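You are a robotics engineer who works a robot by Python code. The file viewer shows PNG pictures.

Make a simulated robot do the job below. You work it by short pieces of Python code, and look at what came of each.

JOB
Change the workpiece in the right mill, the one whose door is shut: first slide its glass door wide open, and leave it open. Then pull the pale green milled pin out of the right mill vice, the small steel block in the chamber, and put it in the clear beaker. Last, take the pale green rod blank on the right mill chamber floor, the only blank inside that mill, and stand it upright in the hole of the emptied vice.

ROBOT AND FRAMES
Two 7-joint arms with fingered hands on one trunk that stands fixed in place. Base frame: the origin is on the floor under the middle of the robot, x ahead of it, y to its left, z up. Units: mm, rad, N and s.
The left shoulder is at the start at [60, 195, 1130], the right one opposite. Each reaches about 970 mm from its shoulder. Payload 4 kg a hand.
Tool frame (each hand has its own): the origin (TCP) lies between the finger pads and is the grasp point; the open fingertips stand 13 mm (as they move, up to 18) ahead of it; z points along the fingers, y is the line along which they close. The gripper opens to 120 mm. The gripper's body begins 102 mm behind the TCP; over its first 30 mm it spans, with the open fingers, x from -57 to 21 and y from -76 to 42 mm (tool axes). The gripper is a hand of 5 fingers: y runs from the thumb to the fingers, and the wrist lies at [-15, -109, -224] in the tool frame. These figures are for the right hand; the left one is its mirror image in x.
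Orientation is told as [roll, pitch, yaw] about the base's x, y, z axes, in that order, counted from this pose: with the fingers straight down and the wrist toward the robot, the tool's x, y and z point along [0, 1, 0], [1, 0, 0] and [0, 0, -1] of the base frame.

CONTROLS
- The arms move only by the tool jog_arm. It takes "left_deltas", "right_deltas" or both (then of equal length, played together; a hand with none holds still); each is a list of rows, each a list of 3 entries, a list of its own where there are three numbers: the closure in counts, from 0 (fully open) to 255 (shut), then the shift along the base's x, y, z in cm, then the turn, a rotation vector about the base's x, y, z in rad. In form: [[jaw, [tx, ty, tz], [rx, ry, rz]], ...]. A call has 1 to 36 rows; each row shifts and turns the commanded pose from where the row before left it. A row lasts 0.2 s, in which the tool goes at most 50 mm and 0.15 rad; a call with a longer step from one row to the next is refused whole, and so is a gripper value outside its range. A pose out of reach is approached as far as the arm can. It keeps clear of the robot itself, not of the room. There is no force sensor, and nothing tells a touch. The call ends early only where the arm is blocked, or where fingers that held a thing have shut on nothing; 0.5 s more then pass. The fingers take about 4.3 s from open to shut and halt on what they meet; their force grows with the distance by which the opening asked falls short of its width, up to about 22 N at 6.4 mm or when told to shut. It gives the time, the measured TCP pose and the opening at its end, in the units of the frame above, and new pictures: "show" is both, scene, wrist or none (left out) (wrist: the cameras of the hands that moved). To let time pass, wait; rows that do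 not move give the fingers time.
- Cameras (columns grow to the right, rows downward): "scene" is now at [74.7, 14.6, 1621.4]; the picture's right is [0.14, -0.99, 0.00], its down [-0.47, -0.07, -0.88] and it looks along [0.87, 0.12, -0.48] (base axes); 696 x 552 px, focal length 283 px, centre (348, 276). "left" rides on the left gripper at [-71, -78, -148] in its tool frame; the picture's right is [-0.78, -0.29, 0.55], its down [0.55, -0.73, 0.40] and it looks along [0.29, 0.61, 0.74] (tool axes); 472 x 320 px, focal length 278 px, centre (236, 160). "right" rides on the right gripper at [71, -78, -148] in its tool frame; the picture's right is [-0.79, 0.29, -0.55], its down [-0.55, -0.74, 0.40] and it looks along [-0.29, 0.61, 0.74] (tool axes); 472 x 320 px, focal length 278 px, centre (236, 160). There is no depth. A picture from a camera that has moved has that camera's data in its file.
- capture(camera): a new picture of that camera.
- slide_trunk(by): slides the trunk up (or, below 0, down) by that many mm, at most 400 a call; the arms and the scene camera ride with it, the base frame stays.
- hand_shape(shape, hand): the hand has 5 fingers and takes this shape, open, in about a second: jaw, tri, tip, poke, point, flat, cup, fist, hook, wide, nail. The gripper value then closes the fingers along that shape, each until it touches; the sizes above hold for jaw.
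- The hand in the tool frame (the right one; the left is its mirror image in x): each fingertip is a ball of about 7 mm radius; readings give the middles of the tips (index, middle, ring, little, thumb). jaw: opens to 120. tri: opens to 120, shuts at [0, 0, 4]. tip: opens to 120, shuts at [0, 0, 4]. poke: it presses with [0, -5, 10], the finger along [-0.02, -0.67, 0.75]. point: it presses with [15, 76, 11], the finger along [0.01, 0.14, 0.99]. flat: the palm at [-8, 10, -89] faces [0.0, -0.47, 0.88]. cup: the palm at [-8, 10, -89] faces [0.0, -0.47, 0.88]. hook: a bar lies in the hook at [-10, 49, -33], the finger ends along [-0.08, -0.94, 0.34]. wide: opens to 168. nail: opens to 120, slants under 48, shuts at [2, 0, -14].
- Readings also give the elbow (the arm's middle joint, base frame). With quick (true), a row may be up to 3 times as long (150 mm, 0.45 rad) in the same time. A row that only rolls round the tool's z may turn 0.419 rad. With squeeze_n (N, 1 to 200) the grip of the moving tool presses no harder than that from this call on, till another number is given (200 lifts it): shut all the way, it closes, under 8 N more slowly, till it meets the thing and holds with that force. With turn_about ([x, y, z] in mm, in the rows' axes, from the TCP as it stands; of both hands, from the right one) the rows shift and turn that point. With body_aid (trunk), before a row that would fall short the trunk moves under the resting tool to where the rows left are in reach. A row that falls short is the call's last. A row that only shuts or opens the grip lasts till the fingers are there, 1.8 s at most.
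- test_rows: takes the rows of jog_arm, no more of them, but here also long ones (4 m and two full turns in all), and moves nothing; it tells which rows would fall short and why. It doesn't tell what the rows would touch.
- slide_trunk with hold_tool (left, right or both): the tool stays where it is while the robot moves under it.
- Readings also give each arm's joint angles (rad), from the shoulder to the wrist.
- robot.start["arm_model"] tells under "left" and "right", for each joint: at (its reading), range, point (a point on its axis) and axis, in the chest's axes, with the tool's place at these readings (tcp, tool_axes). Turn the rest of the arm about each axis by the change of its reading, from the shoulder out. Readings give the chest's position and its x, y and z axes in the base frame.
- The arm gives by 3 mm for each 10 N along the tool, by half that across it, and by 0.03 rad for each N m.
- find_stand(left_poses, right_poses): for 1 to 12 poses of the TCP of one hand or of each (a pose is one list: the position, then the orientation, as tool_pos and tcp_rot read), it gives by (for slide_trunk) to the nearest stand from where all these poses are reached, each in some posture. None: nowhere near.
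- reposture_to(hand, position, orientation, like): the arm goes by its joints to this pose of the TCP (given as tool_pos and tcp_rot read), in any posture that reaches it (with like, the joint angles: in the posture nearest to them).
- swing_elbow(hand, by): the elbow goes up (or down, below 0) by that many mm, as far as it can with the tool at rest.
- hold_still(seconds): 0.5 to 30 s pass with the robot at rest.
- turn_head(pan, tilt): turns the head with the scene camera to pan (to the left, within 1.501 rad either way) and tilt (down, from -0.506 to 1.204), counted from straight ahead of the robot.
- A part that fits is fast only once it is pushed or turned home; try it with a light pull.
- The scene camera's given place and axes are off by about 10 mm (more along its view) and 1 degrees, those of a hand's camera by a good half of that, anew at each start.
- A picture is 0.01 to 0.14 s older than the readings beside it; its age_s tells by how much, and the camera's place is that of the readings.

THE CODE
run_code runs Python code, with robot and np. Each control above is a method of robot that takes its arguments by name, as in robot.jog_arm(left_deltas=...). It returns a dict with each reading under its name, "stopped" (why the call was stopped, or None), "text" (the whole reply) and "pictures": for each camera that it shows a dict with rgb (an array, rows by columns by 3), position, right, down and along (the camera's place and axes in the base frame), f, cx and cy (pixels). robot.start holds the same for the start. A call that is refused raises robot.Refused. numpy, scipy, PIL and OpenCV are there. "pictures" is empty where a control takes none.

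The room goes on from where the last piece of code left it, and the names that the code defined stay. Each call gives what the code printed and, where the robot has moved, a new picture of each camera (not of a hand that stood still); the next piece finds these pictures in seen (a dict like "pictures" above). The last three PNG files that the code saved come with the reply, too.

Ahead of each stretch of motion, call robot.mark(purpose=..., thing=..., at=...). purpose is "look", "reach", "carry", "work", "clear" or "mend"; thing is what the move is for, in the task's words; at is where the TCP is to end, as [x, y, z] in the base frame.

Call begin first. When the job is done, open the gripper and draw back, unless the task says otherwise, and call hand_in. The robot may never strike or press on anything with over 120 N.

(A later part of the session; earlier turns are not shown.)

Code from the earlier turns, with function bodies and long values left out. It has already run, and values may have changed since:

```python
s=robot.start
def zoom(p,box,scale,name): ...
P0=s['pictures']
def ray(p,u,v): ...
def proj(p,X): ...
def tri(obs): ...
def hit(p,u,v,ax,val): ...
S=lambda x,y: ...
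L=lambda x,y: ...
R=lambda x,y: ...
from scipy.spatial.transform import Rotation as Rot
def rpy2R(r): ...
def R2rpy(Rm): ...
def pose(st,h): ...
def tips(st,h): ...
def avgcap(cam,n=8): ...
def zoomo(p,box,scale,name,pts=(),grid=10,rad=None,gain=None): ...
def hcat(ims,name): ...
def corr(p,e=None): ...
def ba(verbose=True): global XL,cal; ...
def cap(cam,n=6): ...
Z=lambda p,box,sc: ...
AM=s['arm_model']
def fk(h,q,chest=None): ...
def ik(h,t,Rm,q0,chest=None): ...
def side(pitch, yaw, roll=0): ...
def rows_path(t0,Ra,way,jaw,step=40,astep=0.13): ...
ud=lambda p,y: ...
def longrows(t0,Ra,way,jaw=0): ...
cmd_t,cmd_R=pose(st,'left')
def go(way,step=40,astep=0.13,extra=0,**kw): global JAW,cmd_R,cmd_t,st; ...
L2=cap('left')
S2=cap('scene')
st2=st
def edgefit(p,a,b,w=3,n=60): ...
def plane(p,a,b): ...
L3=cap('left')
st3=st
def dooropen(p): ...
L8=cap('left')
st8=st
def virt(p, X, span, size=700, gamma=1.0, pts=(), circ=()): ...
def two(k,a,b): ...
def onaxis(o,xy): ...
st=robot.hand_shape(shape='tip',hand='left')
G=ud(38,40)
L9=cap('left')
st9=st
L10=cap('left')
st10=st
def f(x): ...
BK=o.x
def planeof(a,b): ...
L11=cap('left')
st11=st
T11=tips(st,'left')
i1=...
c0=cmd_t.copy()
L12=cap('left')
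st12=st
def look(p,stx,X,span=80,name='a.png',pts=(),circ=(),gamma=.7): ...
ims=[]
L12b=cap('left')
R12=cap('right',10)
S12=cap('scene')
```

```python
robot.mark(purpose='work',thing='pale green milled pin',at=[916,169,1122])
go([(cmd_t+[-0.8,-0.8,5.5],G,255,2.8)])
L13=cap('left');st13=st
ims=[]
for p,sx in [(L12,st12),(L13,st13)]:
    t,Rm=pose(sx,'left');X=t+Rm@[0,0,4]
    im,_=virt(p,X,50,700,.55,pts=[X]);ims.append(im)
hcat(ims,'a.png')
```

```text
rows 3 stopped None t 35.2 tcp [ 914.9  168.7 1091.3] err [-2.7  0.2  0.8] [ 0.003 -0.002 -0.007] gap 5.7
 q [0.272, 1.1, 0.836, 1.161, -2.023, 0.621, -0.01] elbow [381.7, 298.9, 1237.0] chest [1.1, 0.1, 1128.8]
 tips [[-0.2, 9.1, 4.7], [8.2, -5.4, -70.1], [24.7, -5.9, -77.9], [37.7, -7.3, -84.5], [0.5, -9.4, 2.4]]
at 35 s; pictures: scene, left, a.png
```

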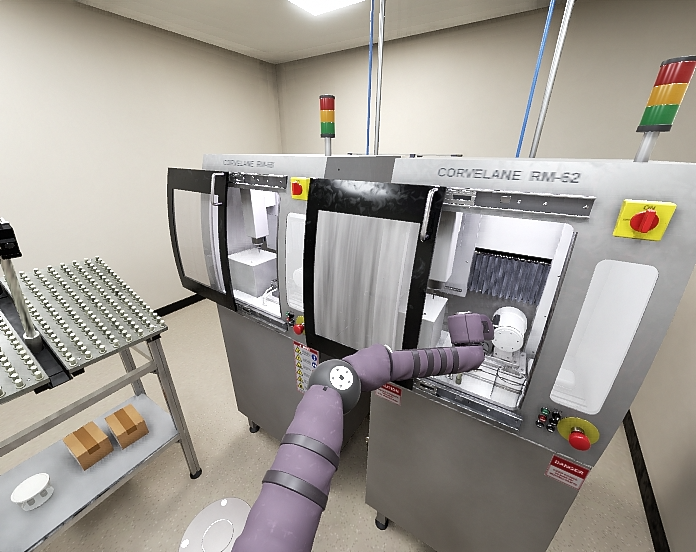

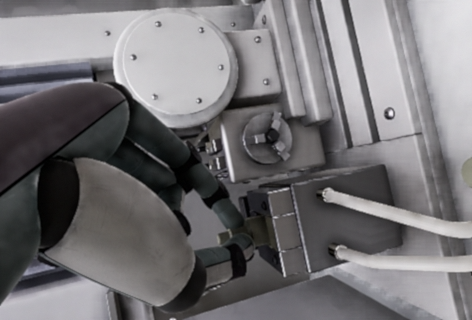

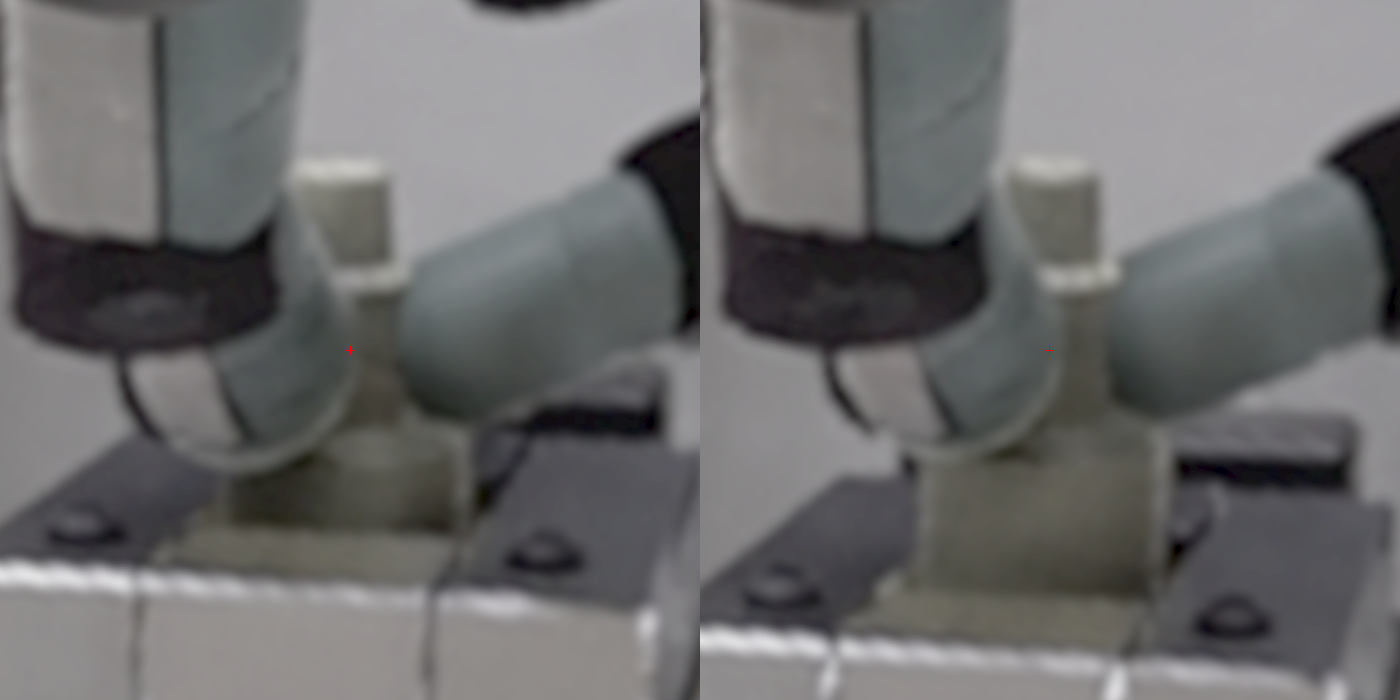

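```python
go([(cmd_t+[0.5,0,32],G,255,6.5)])
L14=cap('left');st14=st
m14=look(L14,st,[922,172,1095],90,pts=[XL['vsL'],XL['vsR']],gamma=.6)
```

```text
rows 5 stopped None t 36.6 tcp [ 915.8  168.9 1124.6] err [-2.3  0.4  2.1] [ 0.003 -0.002 -0.007] gap 5.7
 q [0.239, 1.068, 0.845, 1.121, -1.92, 0.644, -0.099] elbow [376.8, 291.0, 1252.8] chest [0.8, 0.1, 1128.8]
 tips [[-0.3, 9.1, 3.2], [8.2, -5.4, -70.1], [24.7, -5.9, -77.9], [37.7, -7.3, -84.5], [0.5, -9.4, 2.4]]
mid [ 917.456  170.466 1122.963]
at 37 s; pictures: scene, left, a.png
```

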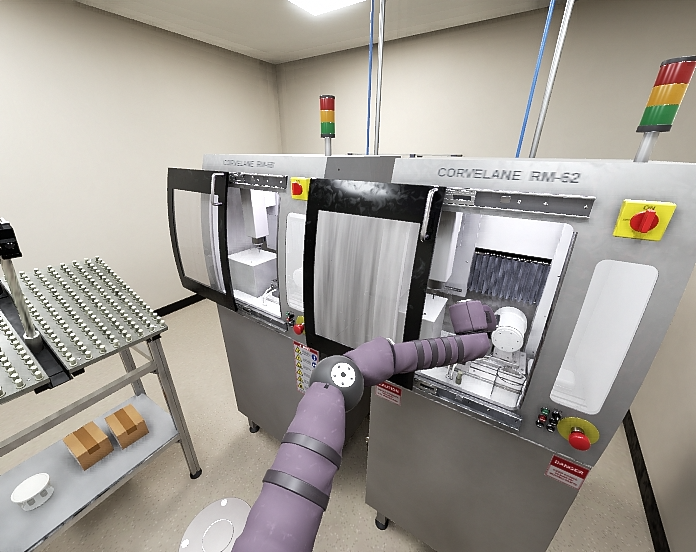

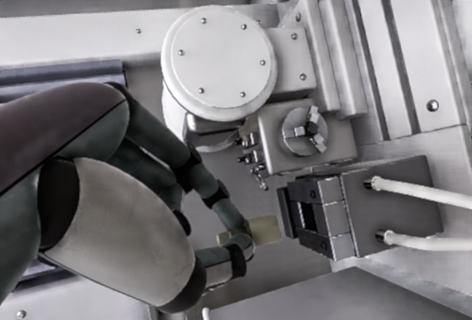

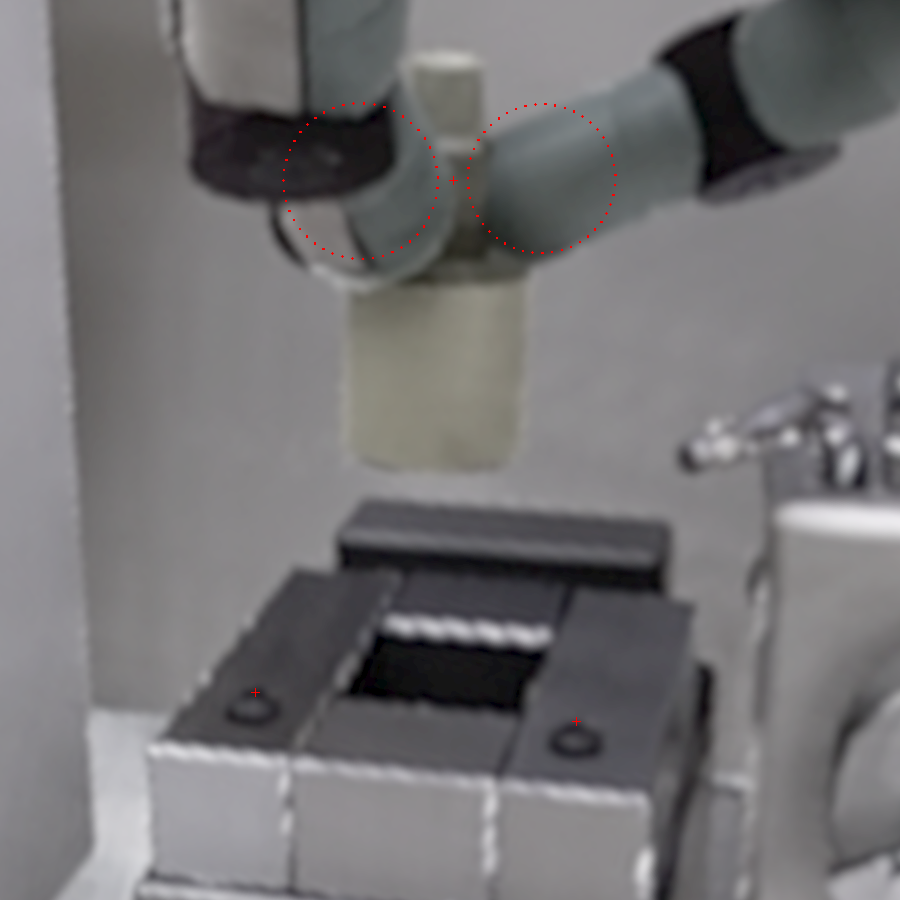

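```python
def frames(q,h='left'):
    m=AM[h];Rm=np.eye(3);t=np.zeros(3);P=[];Ax=[]
    for i in range(7):
        p=np.array(m['point'][i]);a=np.array(m['axis'][i]);a=a/np.linalg.norm(a)
        P.append(Rm@p+t+np.array(st['chest position']));Ax.append(Rm@a)
        Ri=Rot.from_rotvec(a*(q[i]-m['at'][i])).as_matrix();t=t+Rm@(p-Ri@p);Rm=Rm@Ri
    return np.array(P),np.array(Ax)
def armsph(q):
    P,Ax=frames(q);W=P[5];E=P[3]
    return [(W+Ax[5]*15,50),(W-Ax[5]*45,45),(W-Ax[5]*45+(E-W)*.25,40),(W-Ax[5]*30+(E-W)*.5,45)]
S14=cap('scene');R14=cap('right')
ims=[]
for p,sx in [(S14,st14),(R14,st14),(S2,st2)]:
    sp=armsph(sx['left_joint angles'])
    ims.append(virt(p,sp[0][0],400,600,circ=[(c,r_,[0,0,0]) for c,r_ in sp])[0])
hcat(ims,'a.png')
t,Rm=pose(st14,'left');c=corr(L14)
for n,(u,v),x in [('DIP',(214,194),-2),('PIP',(187,165),-5),('MCP',(112,100),-12),('thIP',(236,262),-9)]:
    o,d=ray(c,u,v);o=Rm.T@(o-t);d=Rm.T@d;print(n,o+d*(x-o[0])/d[0])
way=[([872,140,1128],ud(38,30),255,20),([843,88,1128],ud(38,10),255,20),([834,48,1120],ud(38,-10),255,15)]
rows=rows_path(cmd_t,cmd_R,way+[([833,25,1112],ud(38,-18)),([833,25,1072],ud(38,-18))],255)
print(robot.test_rows(left_deltas=rows)['text'])
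q=np.array(st['left_joint angles']);t=cmd_t.copy();Rm=cmd_R.copy()
for r_ in rows:
    t=t+10*np.array(r_[1]);Rm=Rot.from_rotvec(r_[2]).as_matrix()@Rm
    q,e=ik('left',t,Rm,q);sp=armsph(q)
    print(t.round(),q.round(2),[round(np.hypot(max(0,705-c[0]),256-c[1])-rr) for c,rr in sp],frames(q)[1][5].round(2))
```

```text
DIP [ -2.     23.263 -12.268]
PIP [ -5.     31.54  -38.446]
MCP [-12.     34.799 -92.898]
thIP [ -9.    -25.886 -23.479]
every row is in reach
left fingertips at the last pose, as now bent (base frame): [[830.0, 16.0, 1071.0], [784.0, 47.0, 1123.0], [788.0, 45.0, 1141.0], [791.0, 45.0, 1155.0], [835.0, 33.0, 1072.0]]
[ 903.  159. 1124.] [ 0.28  1.04  0.86  1.2  -1.92  0.62 -0.1 ] [53, 87, 100, 142] [0.48 0.46 0.75]
[ 887.  150. 1126.] [ 0.32  1.    0.88  1.3  -1.92  0.59 -0.1 ] [52, 88, 108, 153] [0.51 0.43 0.75]
[ 872.  140. 1128.] [ 0.36  0.96  0.91  1.39 -1.92  0.56 -0.1 ] [52, 90, 117, 165] [0.53 0.4  0.75]
[ 862.  123. 1128.] [ 0.39  0.94  0.94  1.43 -1.83  0.49 -0.23] [48, 92, 123, 172] [0.58 0.45 0.68]
[ 853.  105. 1128.] [ 0.42  0.94  0.99  1.46 -1.7   0.45 -0.42] [43, 93, 128, 177] [0.63 0.53 0.57]
[ 843.   88. 1128.] [ 0.46  0.97  1.08  1.48 -1.55  0.46 -0.66] [38, 95, 130, 179] [0.68 0.62 0.4 ]
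[ 840.   75. 1125.] [ 0.49  1.04  1.21  1.44 -1.4   0.53 -0.93] [27, 88, 123, 173] [0.71 0.68 0.17]
[ 837.   61. 1123.] [ 0.5   1.12  1.32  1.39 -1.28  0.63 -1.17] [18, 79, 114, 164] [ 0.72  0.7  -0.04]
[ 834.   48. 1120.] [ 0.49  1.19  1.42  1.31 -1.19  0.74 -1.38] [12, 68, 102, 153] [ 0.71  0.67 -0.22]
[ 834.   37. 1116.] [ 0.47  1.24  1.47  1.26 -1.15  0.81 -1.49] [14, 65, 95, 145] [ 0.7   0.65 -0.31]
[ 833.   25. 1112.] [ 0.44  1.27  1.51  1.19 -1.11  0.87 -1.6 ] [17, 63, 88, 137] [ 0.68  0.62 -0.39]
[ 833.   25. 1072.] [ 0.48  1.32  1.47  1.24 -1.13  0.82 -1.61] [17, 63, 87, 136] [ 0.67  0.62 -0.4 ]
at 37 s; pictures: scene, a.png
```

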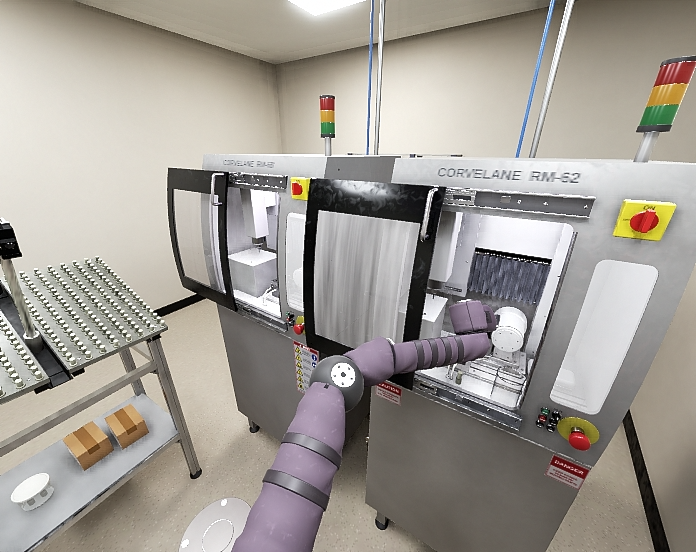

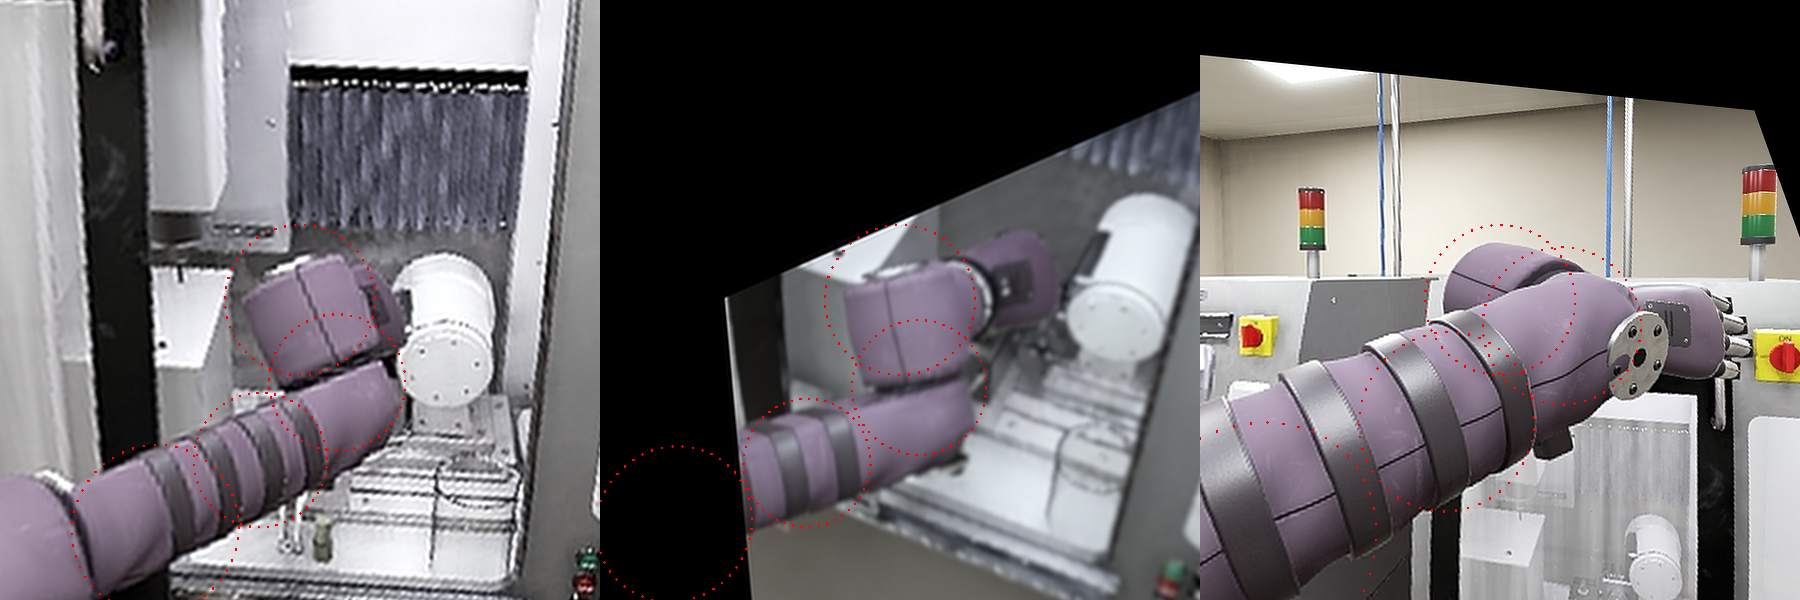

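```python
robot.mark(purpose='carry',thing='pale green milled pin',at=[833,25,1073])
go([([872,140,1128],ud(38,32),255,16),([844,88,1128],ud(38,14),255,16),([834,42,1118],ud(38,-8),255,12)],astep=0.1)
L15=cap('left');st15=st;S15=cap('scene');R15=cap('right',10)
i1,m15=virt(L15,[830,19,1075],150,900,.8,circ=[(BK[:3],BK[3])])
i2,mS15=virt(S15,[830,19,1075],250,900,circ=[(BK[:3],BK[3])]);hcat([i1,i2],'a.png')
zoom(L15,(0,0,472,320),3,'b.png')
```

```text
rows 13 stopped None t 39.8 tcp [ 831.5   43.5 1120.1] err [-2.5  1.5  2.1] [-0.002  0.001 -0.002] gap 5.5
 q [0.482, 1.119, 1.326, 1.365, -1.161, 0.648, -1.312] elbow [359.2, 351.7, 1225.7] chest [2.2, 0.8, 1129.4]
 tips [[-2.0, 8.3, 3.9], [8.4, -4.8, -71.0], [24.7, -5.9, -77.9], [37.7, -7.3, -84.5], [2.1, -8.5, 3.8]]
at 40 s; pictures: scene, left, a.png, b.png
```

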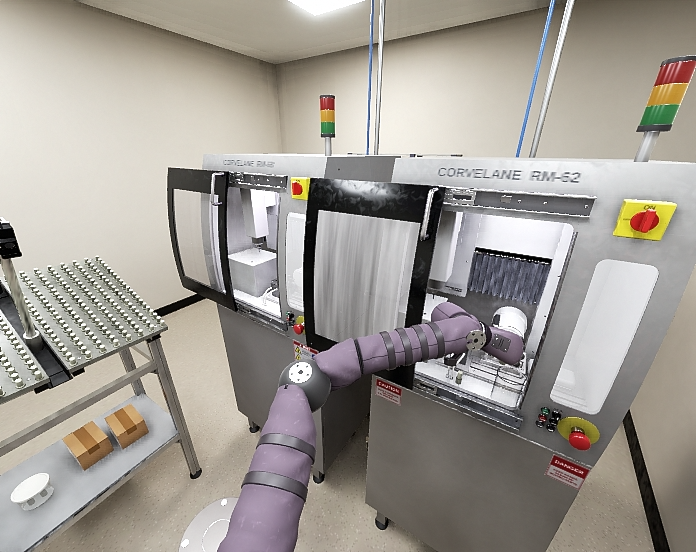

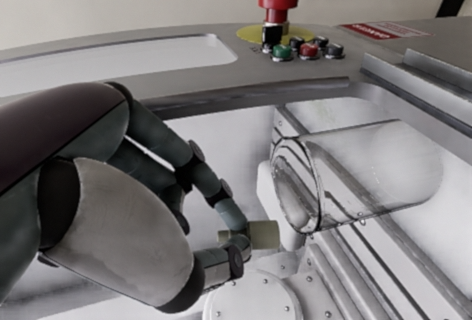

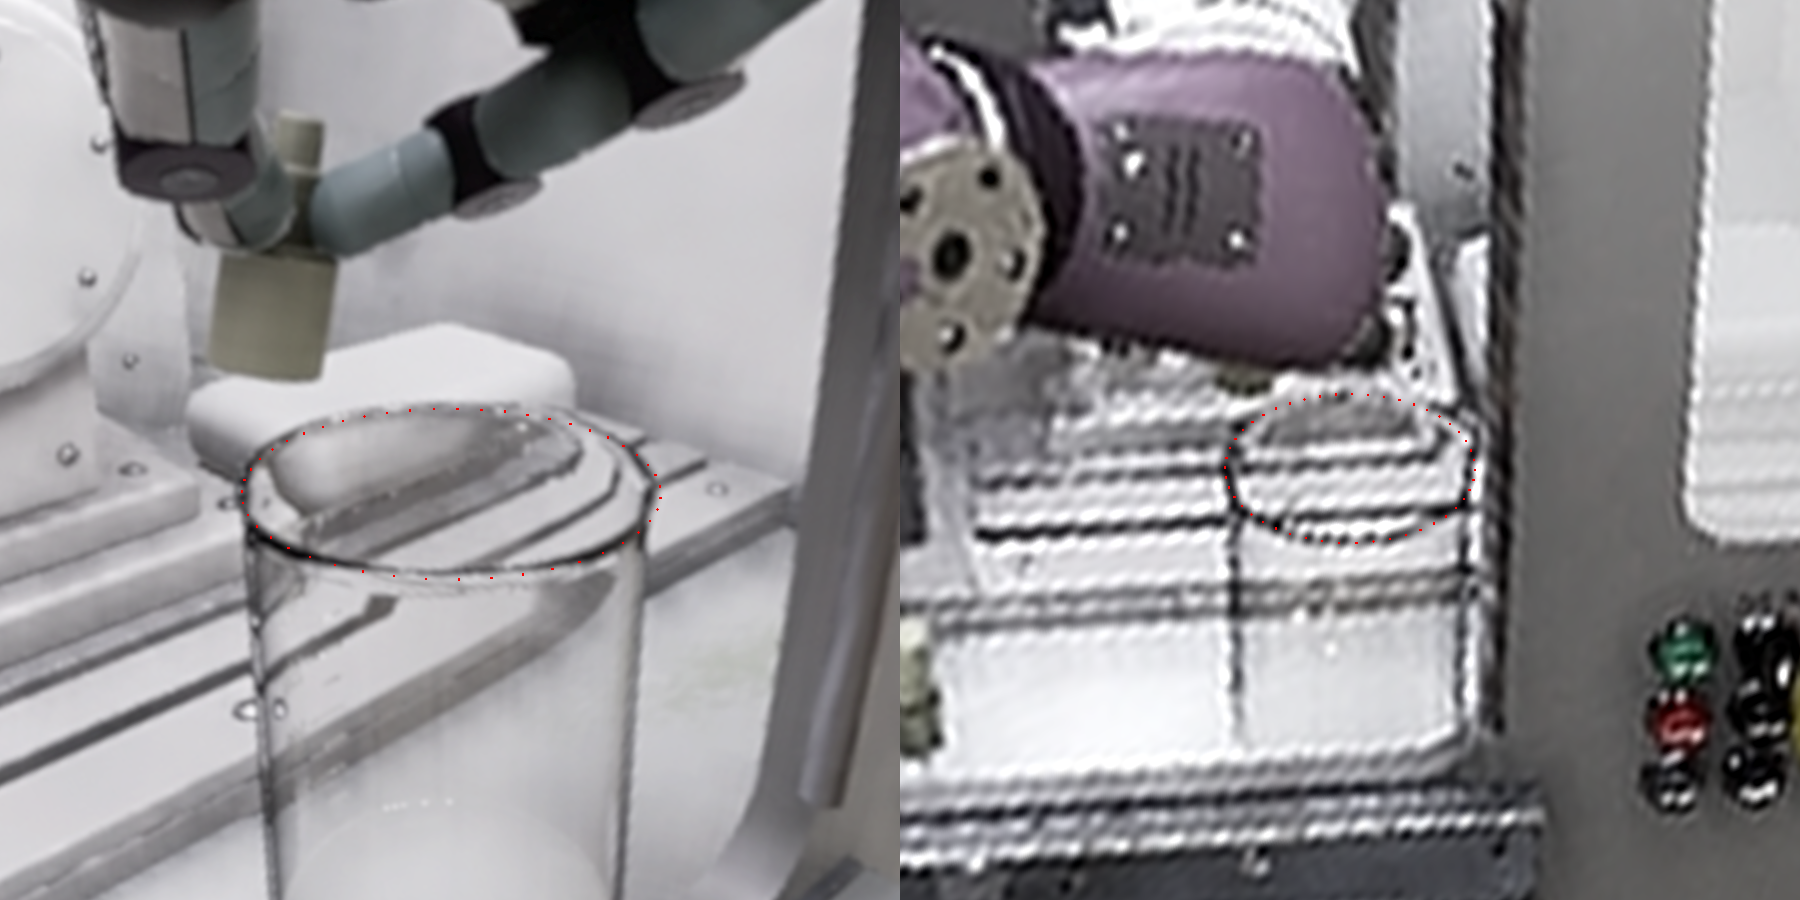

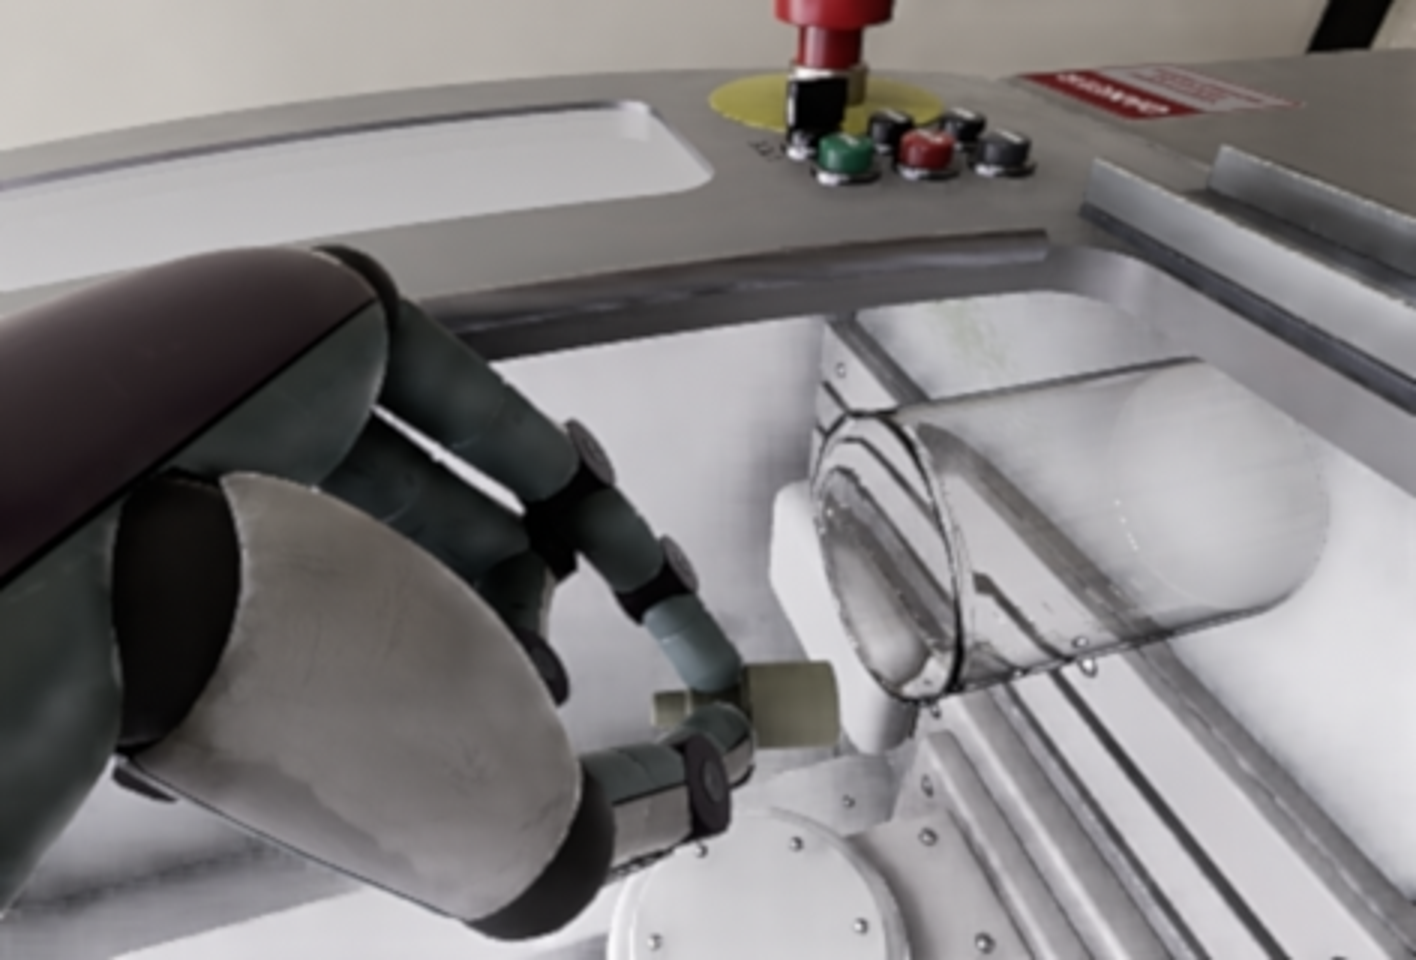

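```python
B=ud(40,-16)
go([([834,25,1106],B,255,10),([834,24.5,1071.5],B,255,9)],astep=0.07)
L16=cap('left');st16=st;S16=cap('scene')
i1,m16=virt(L16,[830,19,1060],150,900,.8,circ=[(BK[:3],BK[3])])
i2,_=virt(S16,[830,19,1075],250,900,circ=[(BK[:3],BK[3])]);hcat([i1,i2],'a.png')
```

```text
rows 7 stopped None t 41.8 tcp [ 831.7   24.  1073.1] err [-2.3 -0.5  1.6] [-0.002  0.001 -0.008] gap 3.4
 q [0.463, 1.267, 1.417, 1.255, -1.1, 0.794, -1.553] elbow [378.2, 340.2, 1184.5] chest [2.3, -0.5, 1130.4]
 tips [[-0.1, 7.7, 4.4], [8.4, -4.8, -71.0], [24.7, -5.9, -77.9], [37.7, -7.3, -84.5], [-0.7, -11.1, 2.4]]
at 42 s; pictures: scene, left, a.png
```

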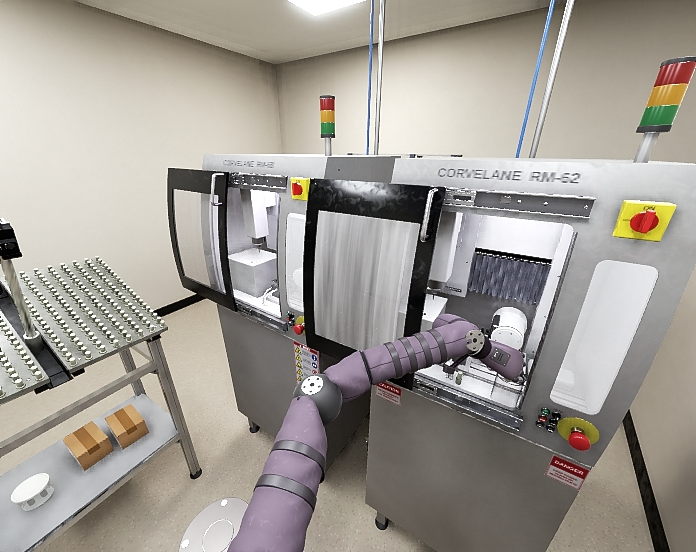

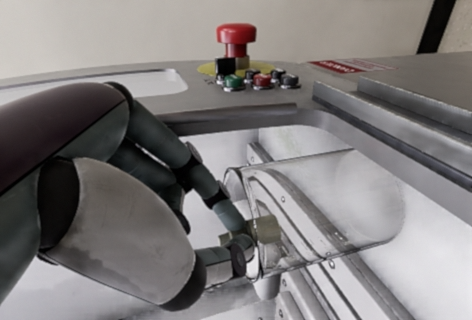

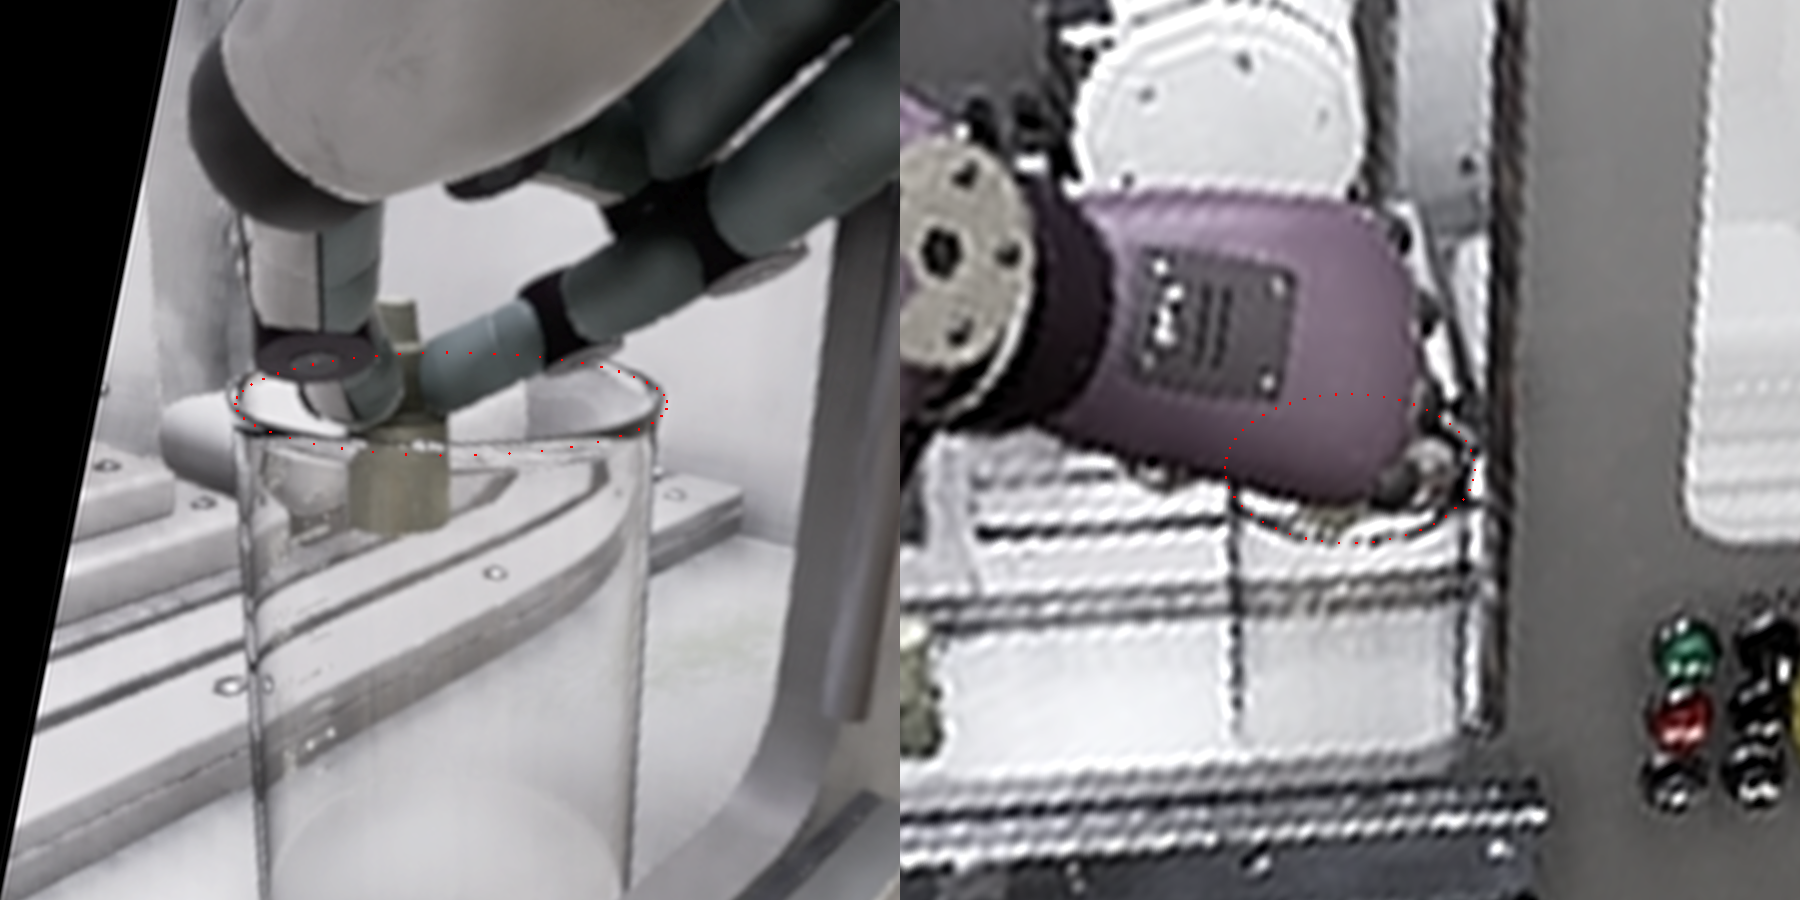

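```python
robot.mark(purpose='clear',thing='pale green milled pin',at=[830,34,1100])
go([(cmd_t,B,212)])
L17=cap('left')
go([([831,33,1098],ud(40,-13),212,14)]) if False else None
i1,_=virt(L17,[830,19,1020],170,900,.8,circ=[(BK[:3],BK[3])]);i1.save('a.png')
robot.mark(purpose='reach',thing='pale green rod blank',at=[827,145,1008])
go([([831,33,1100],ud(40,-13),205,15),([815,85,1098],ud(38,14),195,20),([798,120,1060],G,190,18)])
L18=cap('left');st18=st;S18=cap('scene');R18=cap('right',10)
m18=look(L18,st,[825,147,1015],120,'b.png',circ=[(XL['blankTop'],6.5),(XL['blankB'],8.7)])
hcat([virt(S18,[830,60,1020],250,800)[0],virt(R18,[830,60,1020],250,800)[0]],'c.png')
```

```text
rows 1 stopped None t 43.2 tcp [ 831.9   26.2 1074.5] err [-2.1  1.7  3. ] [-0.003  0.001 -0.005] gap 20.0
 q [0.463, 1.269, 1.419, 1.248, -1.098, 0.799, -1.559] elbow [378.2, 340.2, 1184.5] chest [2.5, -0.2, 1130.3]
 tips [[0.4, 16.9, 4.0], [9.2, -7.6, -56.6], [24.1, -10.2, -66.5], [37.3, -9.3, -72.9], [-0.3, -18.0, 4.2]]
rows 10 stopped None t 45.9 tcp [ 796.6  121.2 1061.5] err [-1.4  1.2  1.5] [ 0.001 -0.005 -0.004] gap 30.5
 q [0.482, 0.993, 0.956, 1.737, -2.384, 0.85, 0.431] elbow [344.7, 361.7, 1254.7] chest [2.0, -0.5, 1130.0]
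 tips [[0.7, 22.5, 5.3], [8.3, -7.9, -55.9], [24.1, -10.2, -66.5], [37.3, -9.3, -72.9], [-0.2, -22.9, 3.7]]
mid [ 799.33   123.721 1058.942]
at 46 s; pictures: scene, left, a.png, b.png, c.png
```

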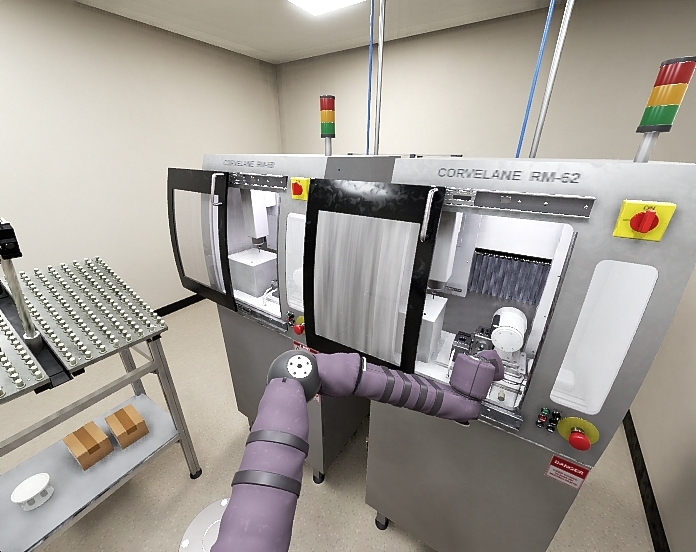

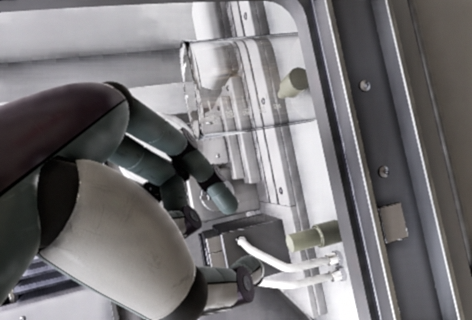

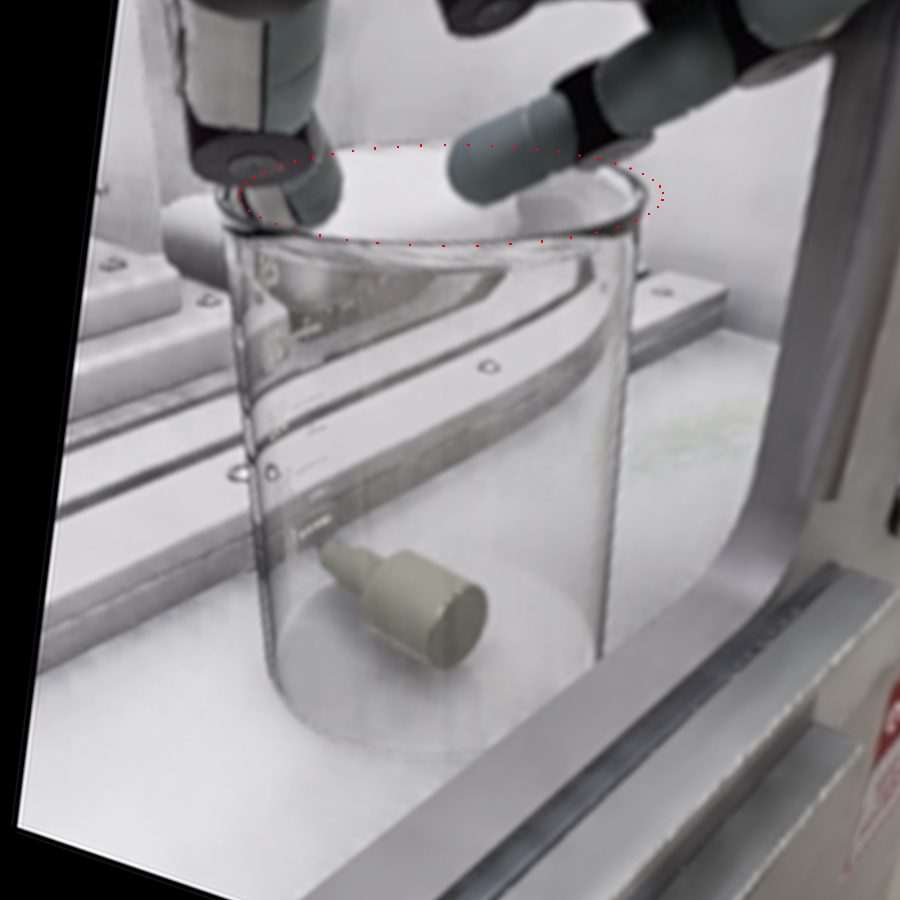

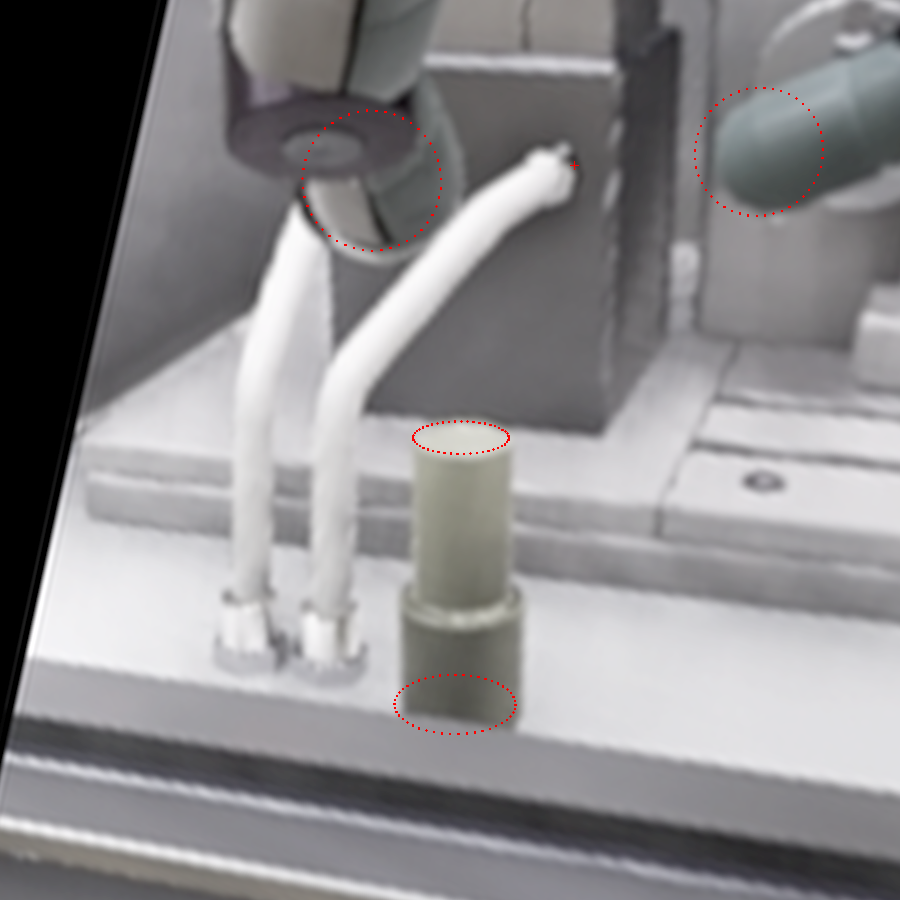

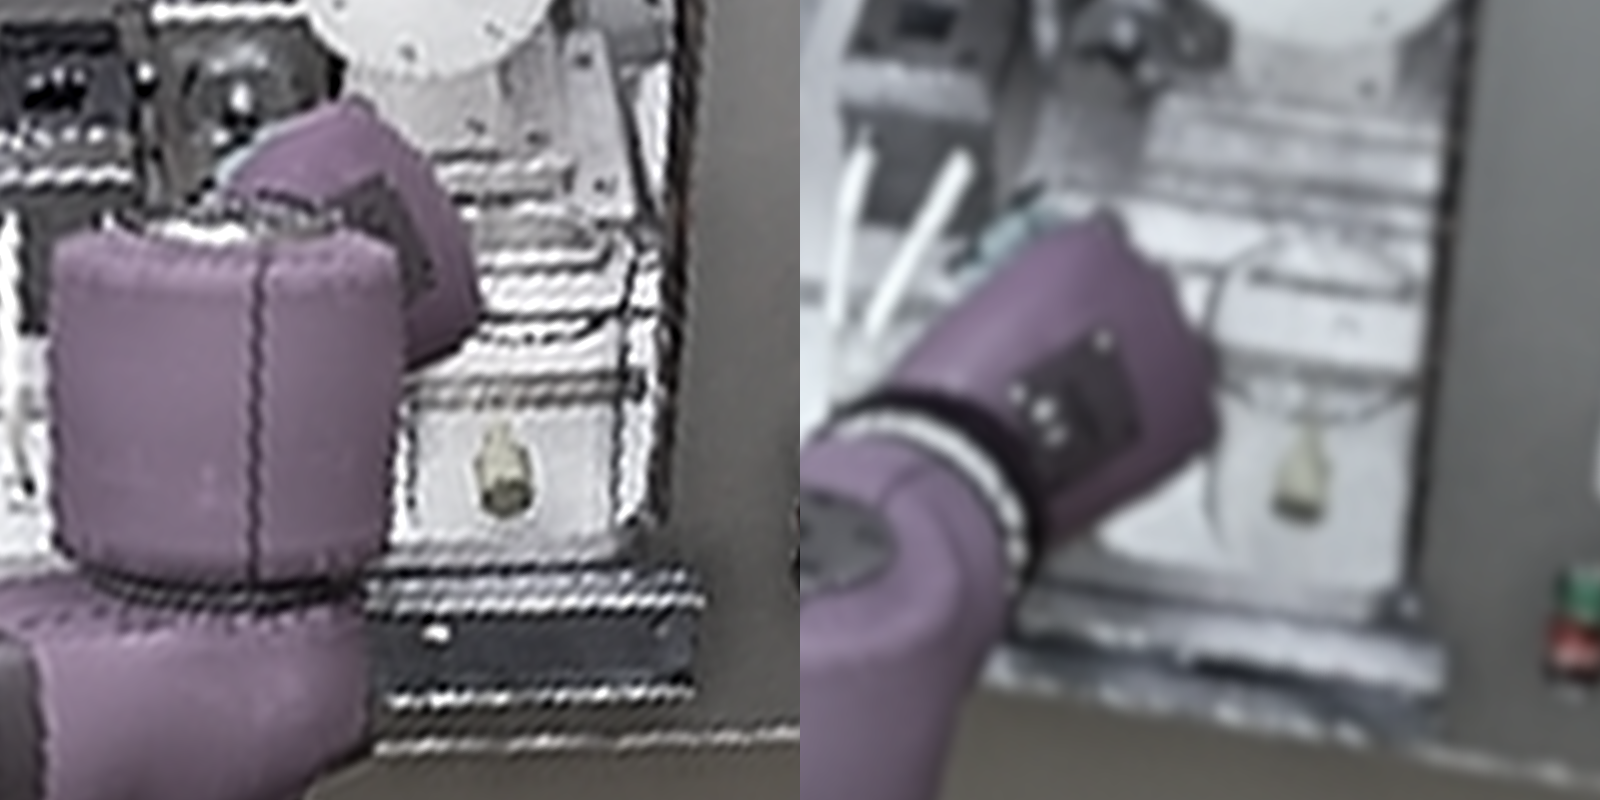

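```python
r=robot.capture(camera='left');print(r['text'][:600])
def camM(p):
    M=np.array([p['right'],p['down'],p['along']]).T;U,_,Vt=np.linalg.svd(M);return U@Vt
t,Rm=pose(s,'left');p=P0['left'];Mc=Rm.T@camM(p);tc=Rm.T@(p['position']-t);print(tc,Mc)
def toolof(p):
    Rm=camM(p)@Mc.T;return p['position']-Rm@tc,Rm
for n,p,sx in [(2,L2,st2),(3,L3,st3),(8,L8,st8),(9,L9,st9),(10,L10,st10),(11,L11,st11),(12,L12,st12),(13,L13,st13),(14,L14,st14),(15,L15,st15),(16,L16,st16),(18,L18,st18),(18,seen['left'],st18),(18,r['pictures']['left'],st18)]:
    a,b=toolof(p);t,Rm=pose(sx,'left');print(n,a.round(1),(a-t).round(1),Rot.from_matrix(b@Rm.T).as_rotvec().round(4))
```

```text
taken
[ -70.199  -75.85  -149.484] [[-0.785  0.55   0.286]
 [-0.291 -0.734  0.613]
 [ 0.547  0.398  0.736]]
2 [ 600.8   53.9 1544.6] [ 2.7  2.9 -0.8] [ 0.001 -0.001  0.001]
3 [ 758.8  -19.3 1486.7] [ 1.5  2.3 -0.1] [-0.001 -0.001  0.002]
8 [ 714.6  153.  1275.9] [-0.   3.4 -0.5] [ 0.001 -0.001  0.001]
9 [ 860.6  153.5 1153.3] [ 0.9  2.2 -1.2] [-0.002 -0.     0.002]
10 [ 921.   171.7 1089.5] [ 0.3  2.7 -0.9] [-0.001 -0.001  0.002]
11 [ 922.3  173.4 1085.9] [ 0.2  2.6 -1.8] [-0.001  0.002  0.002]
12 [ 916.7  172.3 1085.5] [ 0.1  2.2 -1.4] [ 0.    -0.001  0.004]
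13 [ 916.6  171.1 1090.2] [ 1.7  2.4 -1.1] [-0.001 -0.002  0.004]
14 [ 915.4  171.3 1122.2] [-0.4  2.4 -2.4] [0.002 0.    0.004]
15 [ 834.5   45.4 1118.5] [ 3.   1.9 -1.6] [-0.001 -0.002  0.002]
16 [ 833.6   26.9 1073.8] [1.9 2.9 0.7] [ 0.001 -0.002  0.003]
18 [ 795.8  122.  1060.2] [-0.8  0.8 -1.3] [-0.     0.001 -0.001]
18 [ 795.8  122.  1060.2] [-0.8  0.8 -1.3] [-0.     0.001 -0.001]
18 [ 795.8  122.  1060.2] [-0.8  0.8 -1.3] [-0.     0.001 -0.001]
at 46 s; pictures: none, as the robot has not moved
```

```python
zoom(L14,(0,0,472,320),3,'a.png');zoom(L18,(0,0,472,320),3,'b.png');zoom(L17,(0,0,472,320),3,'c.png')
for n,p in [('15',L15),('17',L17),('18',L18),('14',L14)]:
    print(n,{k:(proj(corr(p),X)*3).round().tolist() for k,X in XL.items() if 0<proj(corr(p),X)[0]<472 and 0<proj(corr(p),X)[1]<320})
```

```text
15 {'doorBR': [1222.0, 72.0], 'winBR': [1046.0, 78.0], 'dangerTL': [1123.0, 102.0], 'dangerBR': [1175.0, 67.0], 'rotary': [775.0, 943.0], 'r2': [656.0, 942.0], 'r3': [702.0, 851.0], 'r4': [798.0, 845.0], 'r5': [863.0, 928.0], 's1': [985.0, 943.0], 's2': [929.0, 838.0], 'w2': [558.0, 886.0], 's3': [929.0, 786.0], 's4': [932.0, 709.0], 'w4': [850.0, 801.0]}
17 {'estop': [695.0, 96.0], 'doorBR': [1068.0, 156.0], 'winBR': [830.0, 138.0], 'dangerTL': [1008.0, 202.0], 'dangerBR': [1076.0, 179.0], 's3': [840.0, 935.0], 's4': [843.0, 843.0], 'w4': [779.0, 955.0]}
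18 {'blankB': [1010.0, 697.0], 'rotary': [486.0, 452.0], 'r1': [422.0, 525.0], 'r2': [381.0, 451.0], 'r3': [430.0, 382.0], 'r4': [514.0, 388.0], 'r5': [552.0, 459.0], 'r6': [508.0, 527.0], 's1': [650.0, 471.0], 's2': [633.0, 387.0], 'tscrew': [839.0, 576.0], 'viceBR': [858.0, 654.0], 'collar': [610.0, 780.0], 'pinTop': [552.0, 796.0], 'blankTop': [869.0, 732.0], 'nutL': [1010.0, 830.0], 'nutR': [1005.0, 779.0], 'boxback': [463.0, 948.0], 'w1': [0.0, 365.0], 'w2': [331.0, 324.0], 'w3': [66.0, 959.0], 's3': [652.0, 336.0], 's4': [671.0, 273.0], 'vsL': [632.0, 839.0], 'vsR': [616.0, 741.0], 'vjL': [637.0, 825.0], 'vjR': [625.0, 765.0], 'w4': [613.0, 287.0]}
14 {'rotary': [676.0, 190.0], 'r1': [599.0, 274.0], 'r2': [538.0, 160.0], 'r3': [605.0, 66.0], 'r4': [726.0, 82.0], 'r5': [781.0, 191.0], 'r6': [722.0, 286.0], 's1': [902.0, 232.0], 's2': [876.0, 111.0], 'tscrew': [1288.0, 319.0], 'viceBR': [1262.0, 468.0], 'collar': [901.0, 655.0], 'pinTop': [819.0, 677.0], 'boxback': [607.0, 925.0], 'w2': [413.0, 94.0], 'w3': [61.0, 943.0], 's3': [890.0, 53.0], 'vsL': [963.0, 737.0], 'vsR': [930.0, 585.0], 'vjL': [981.0, 712.0], 'vjR': [961.0, 615.0], 'w4': [771.0, 68.0]}
at 46 s; pictures: a.png, b.png, c.png
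```

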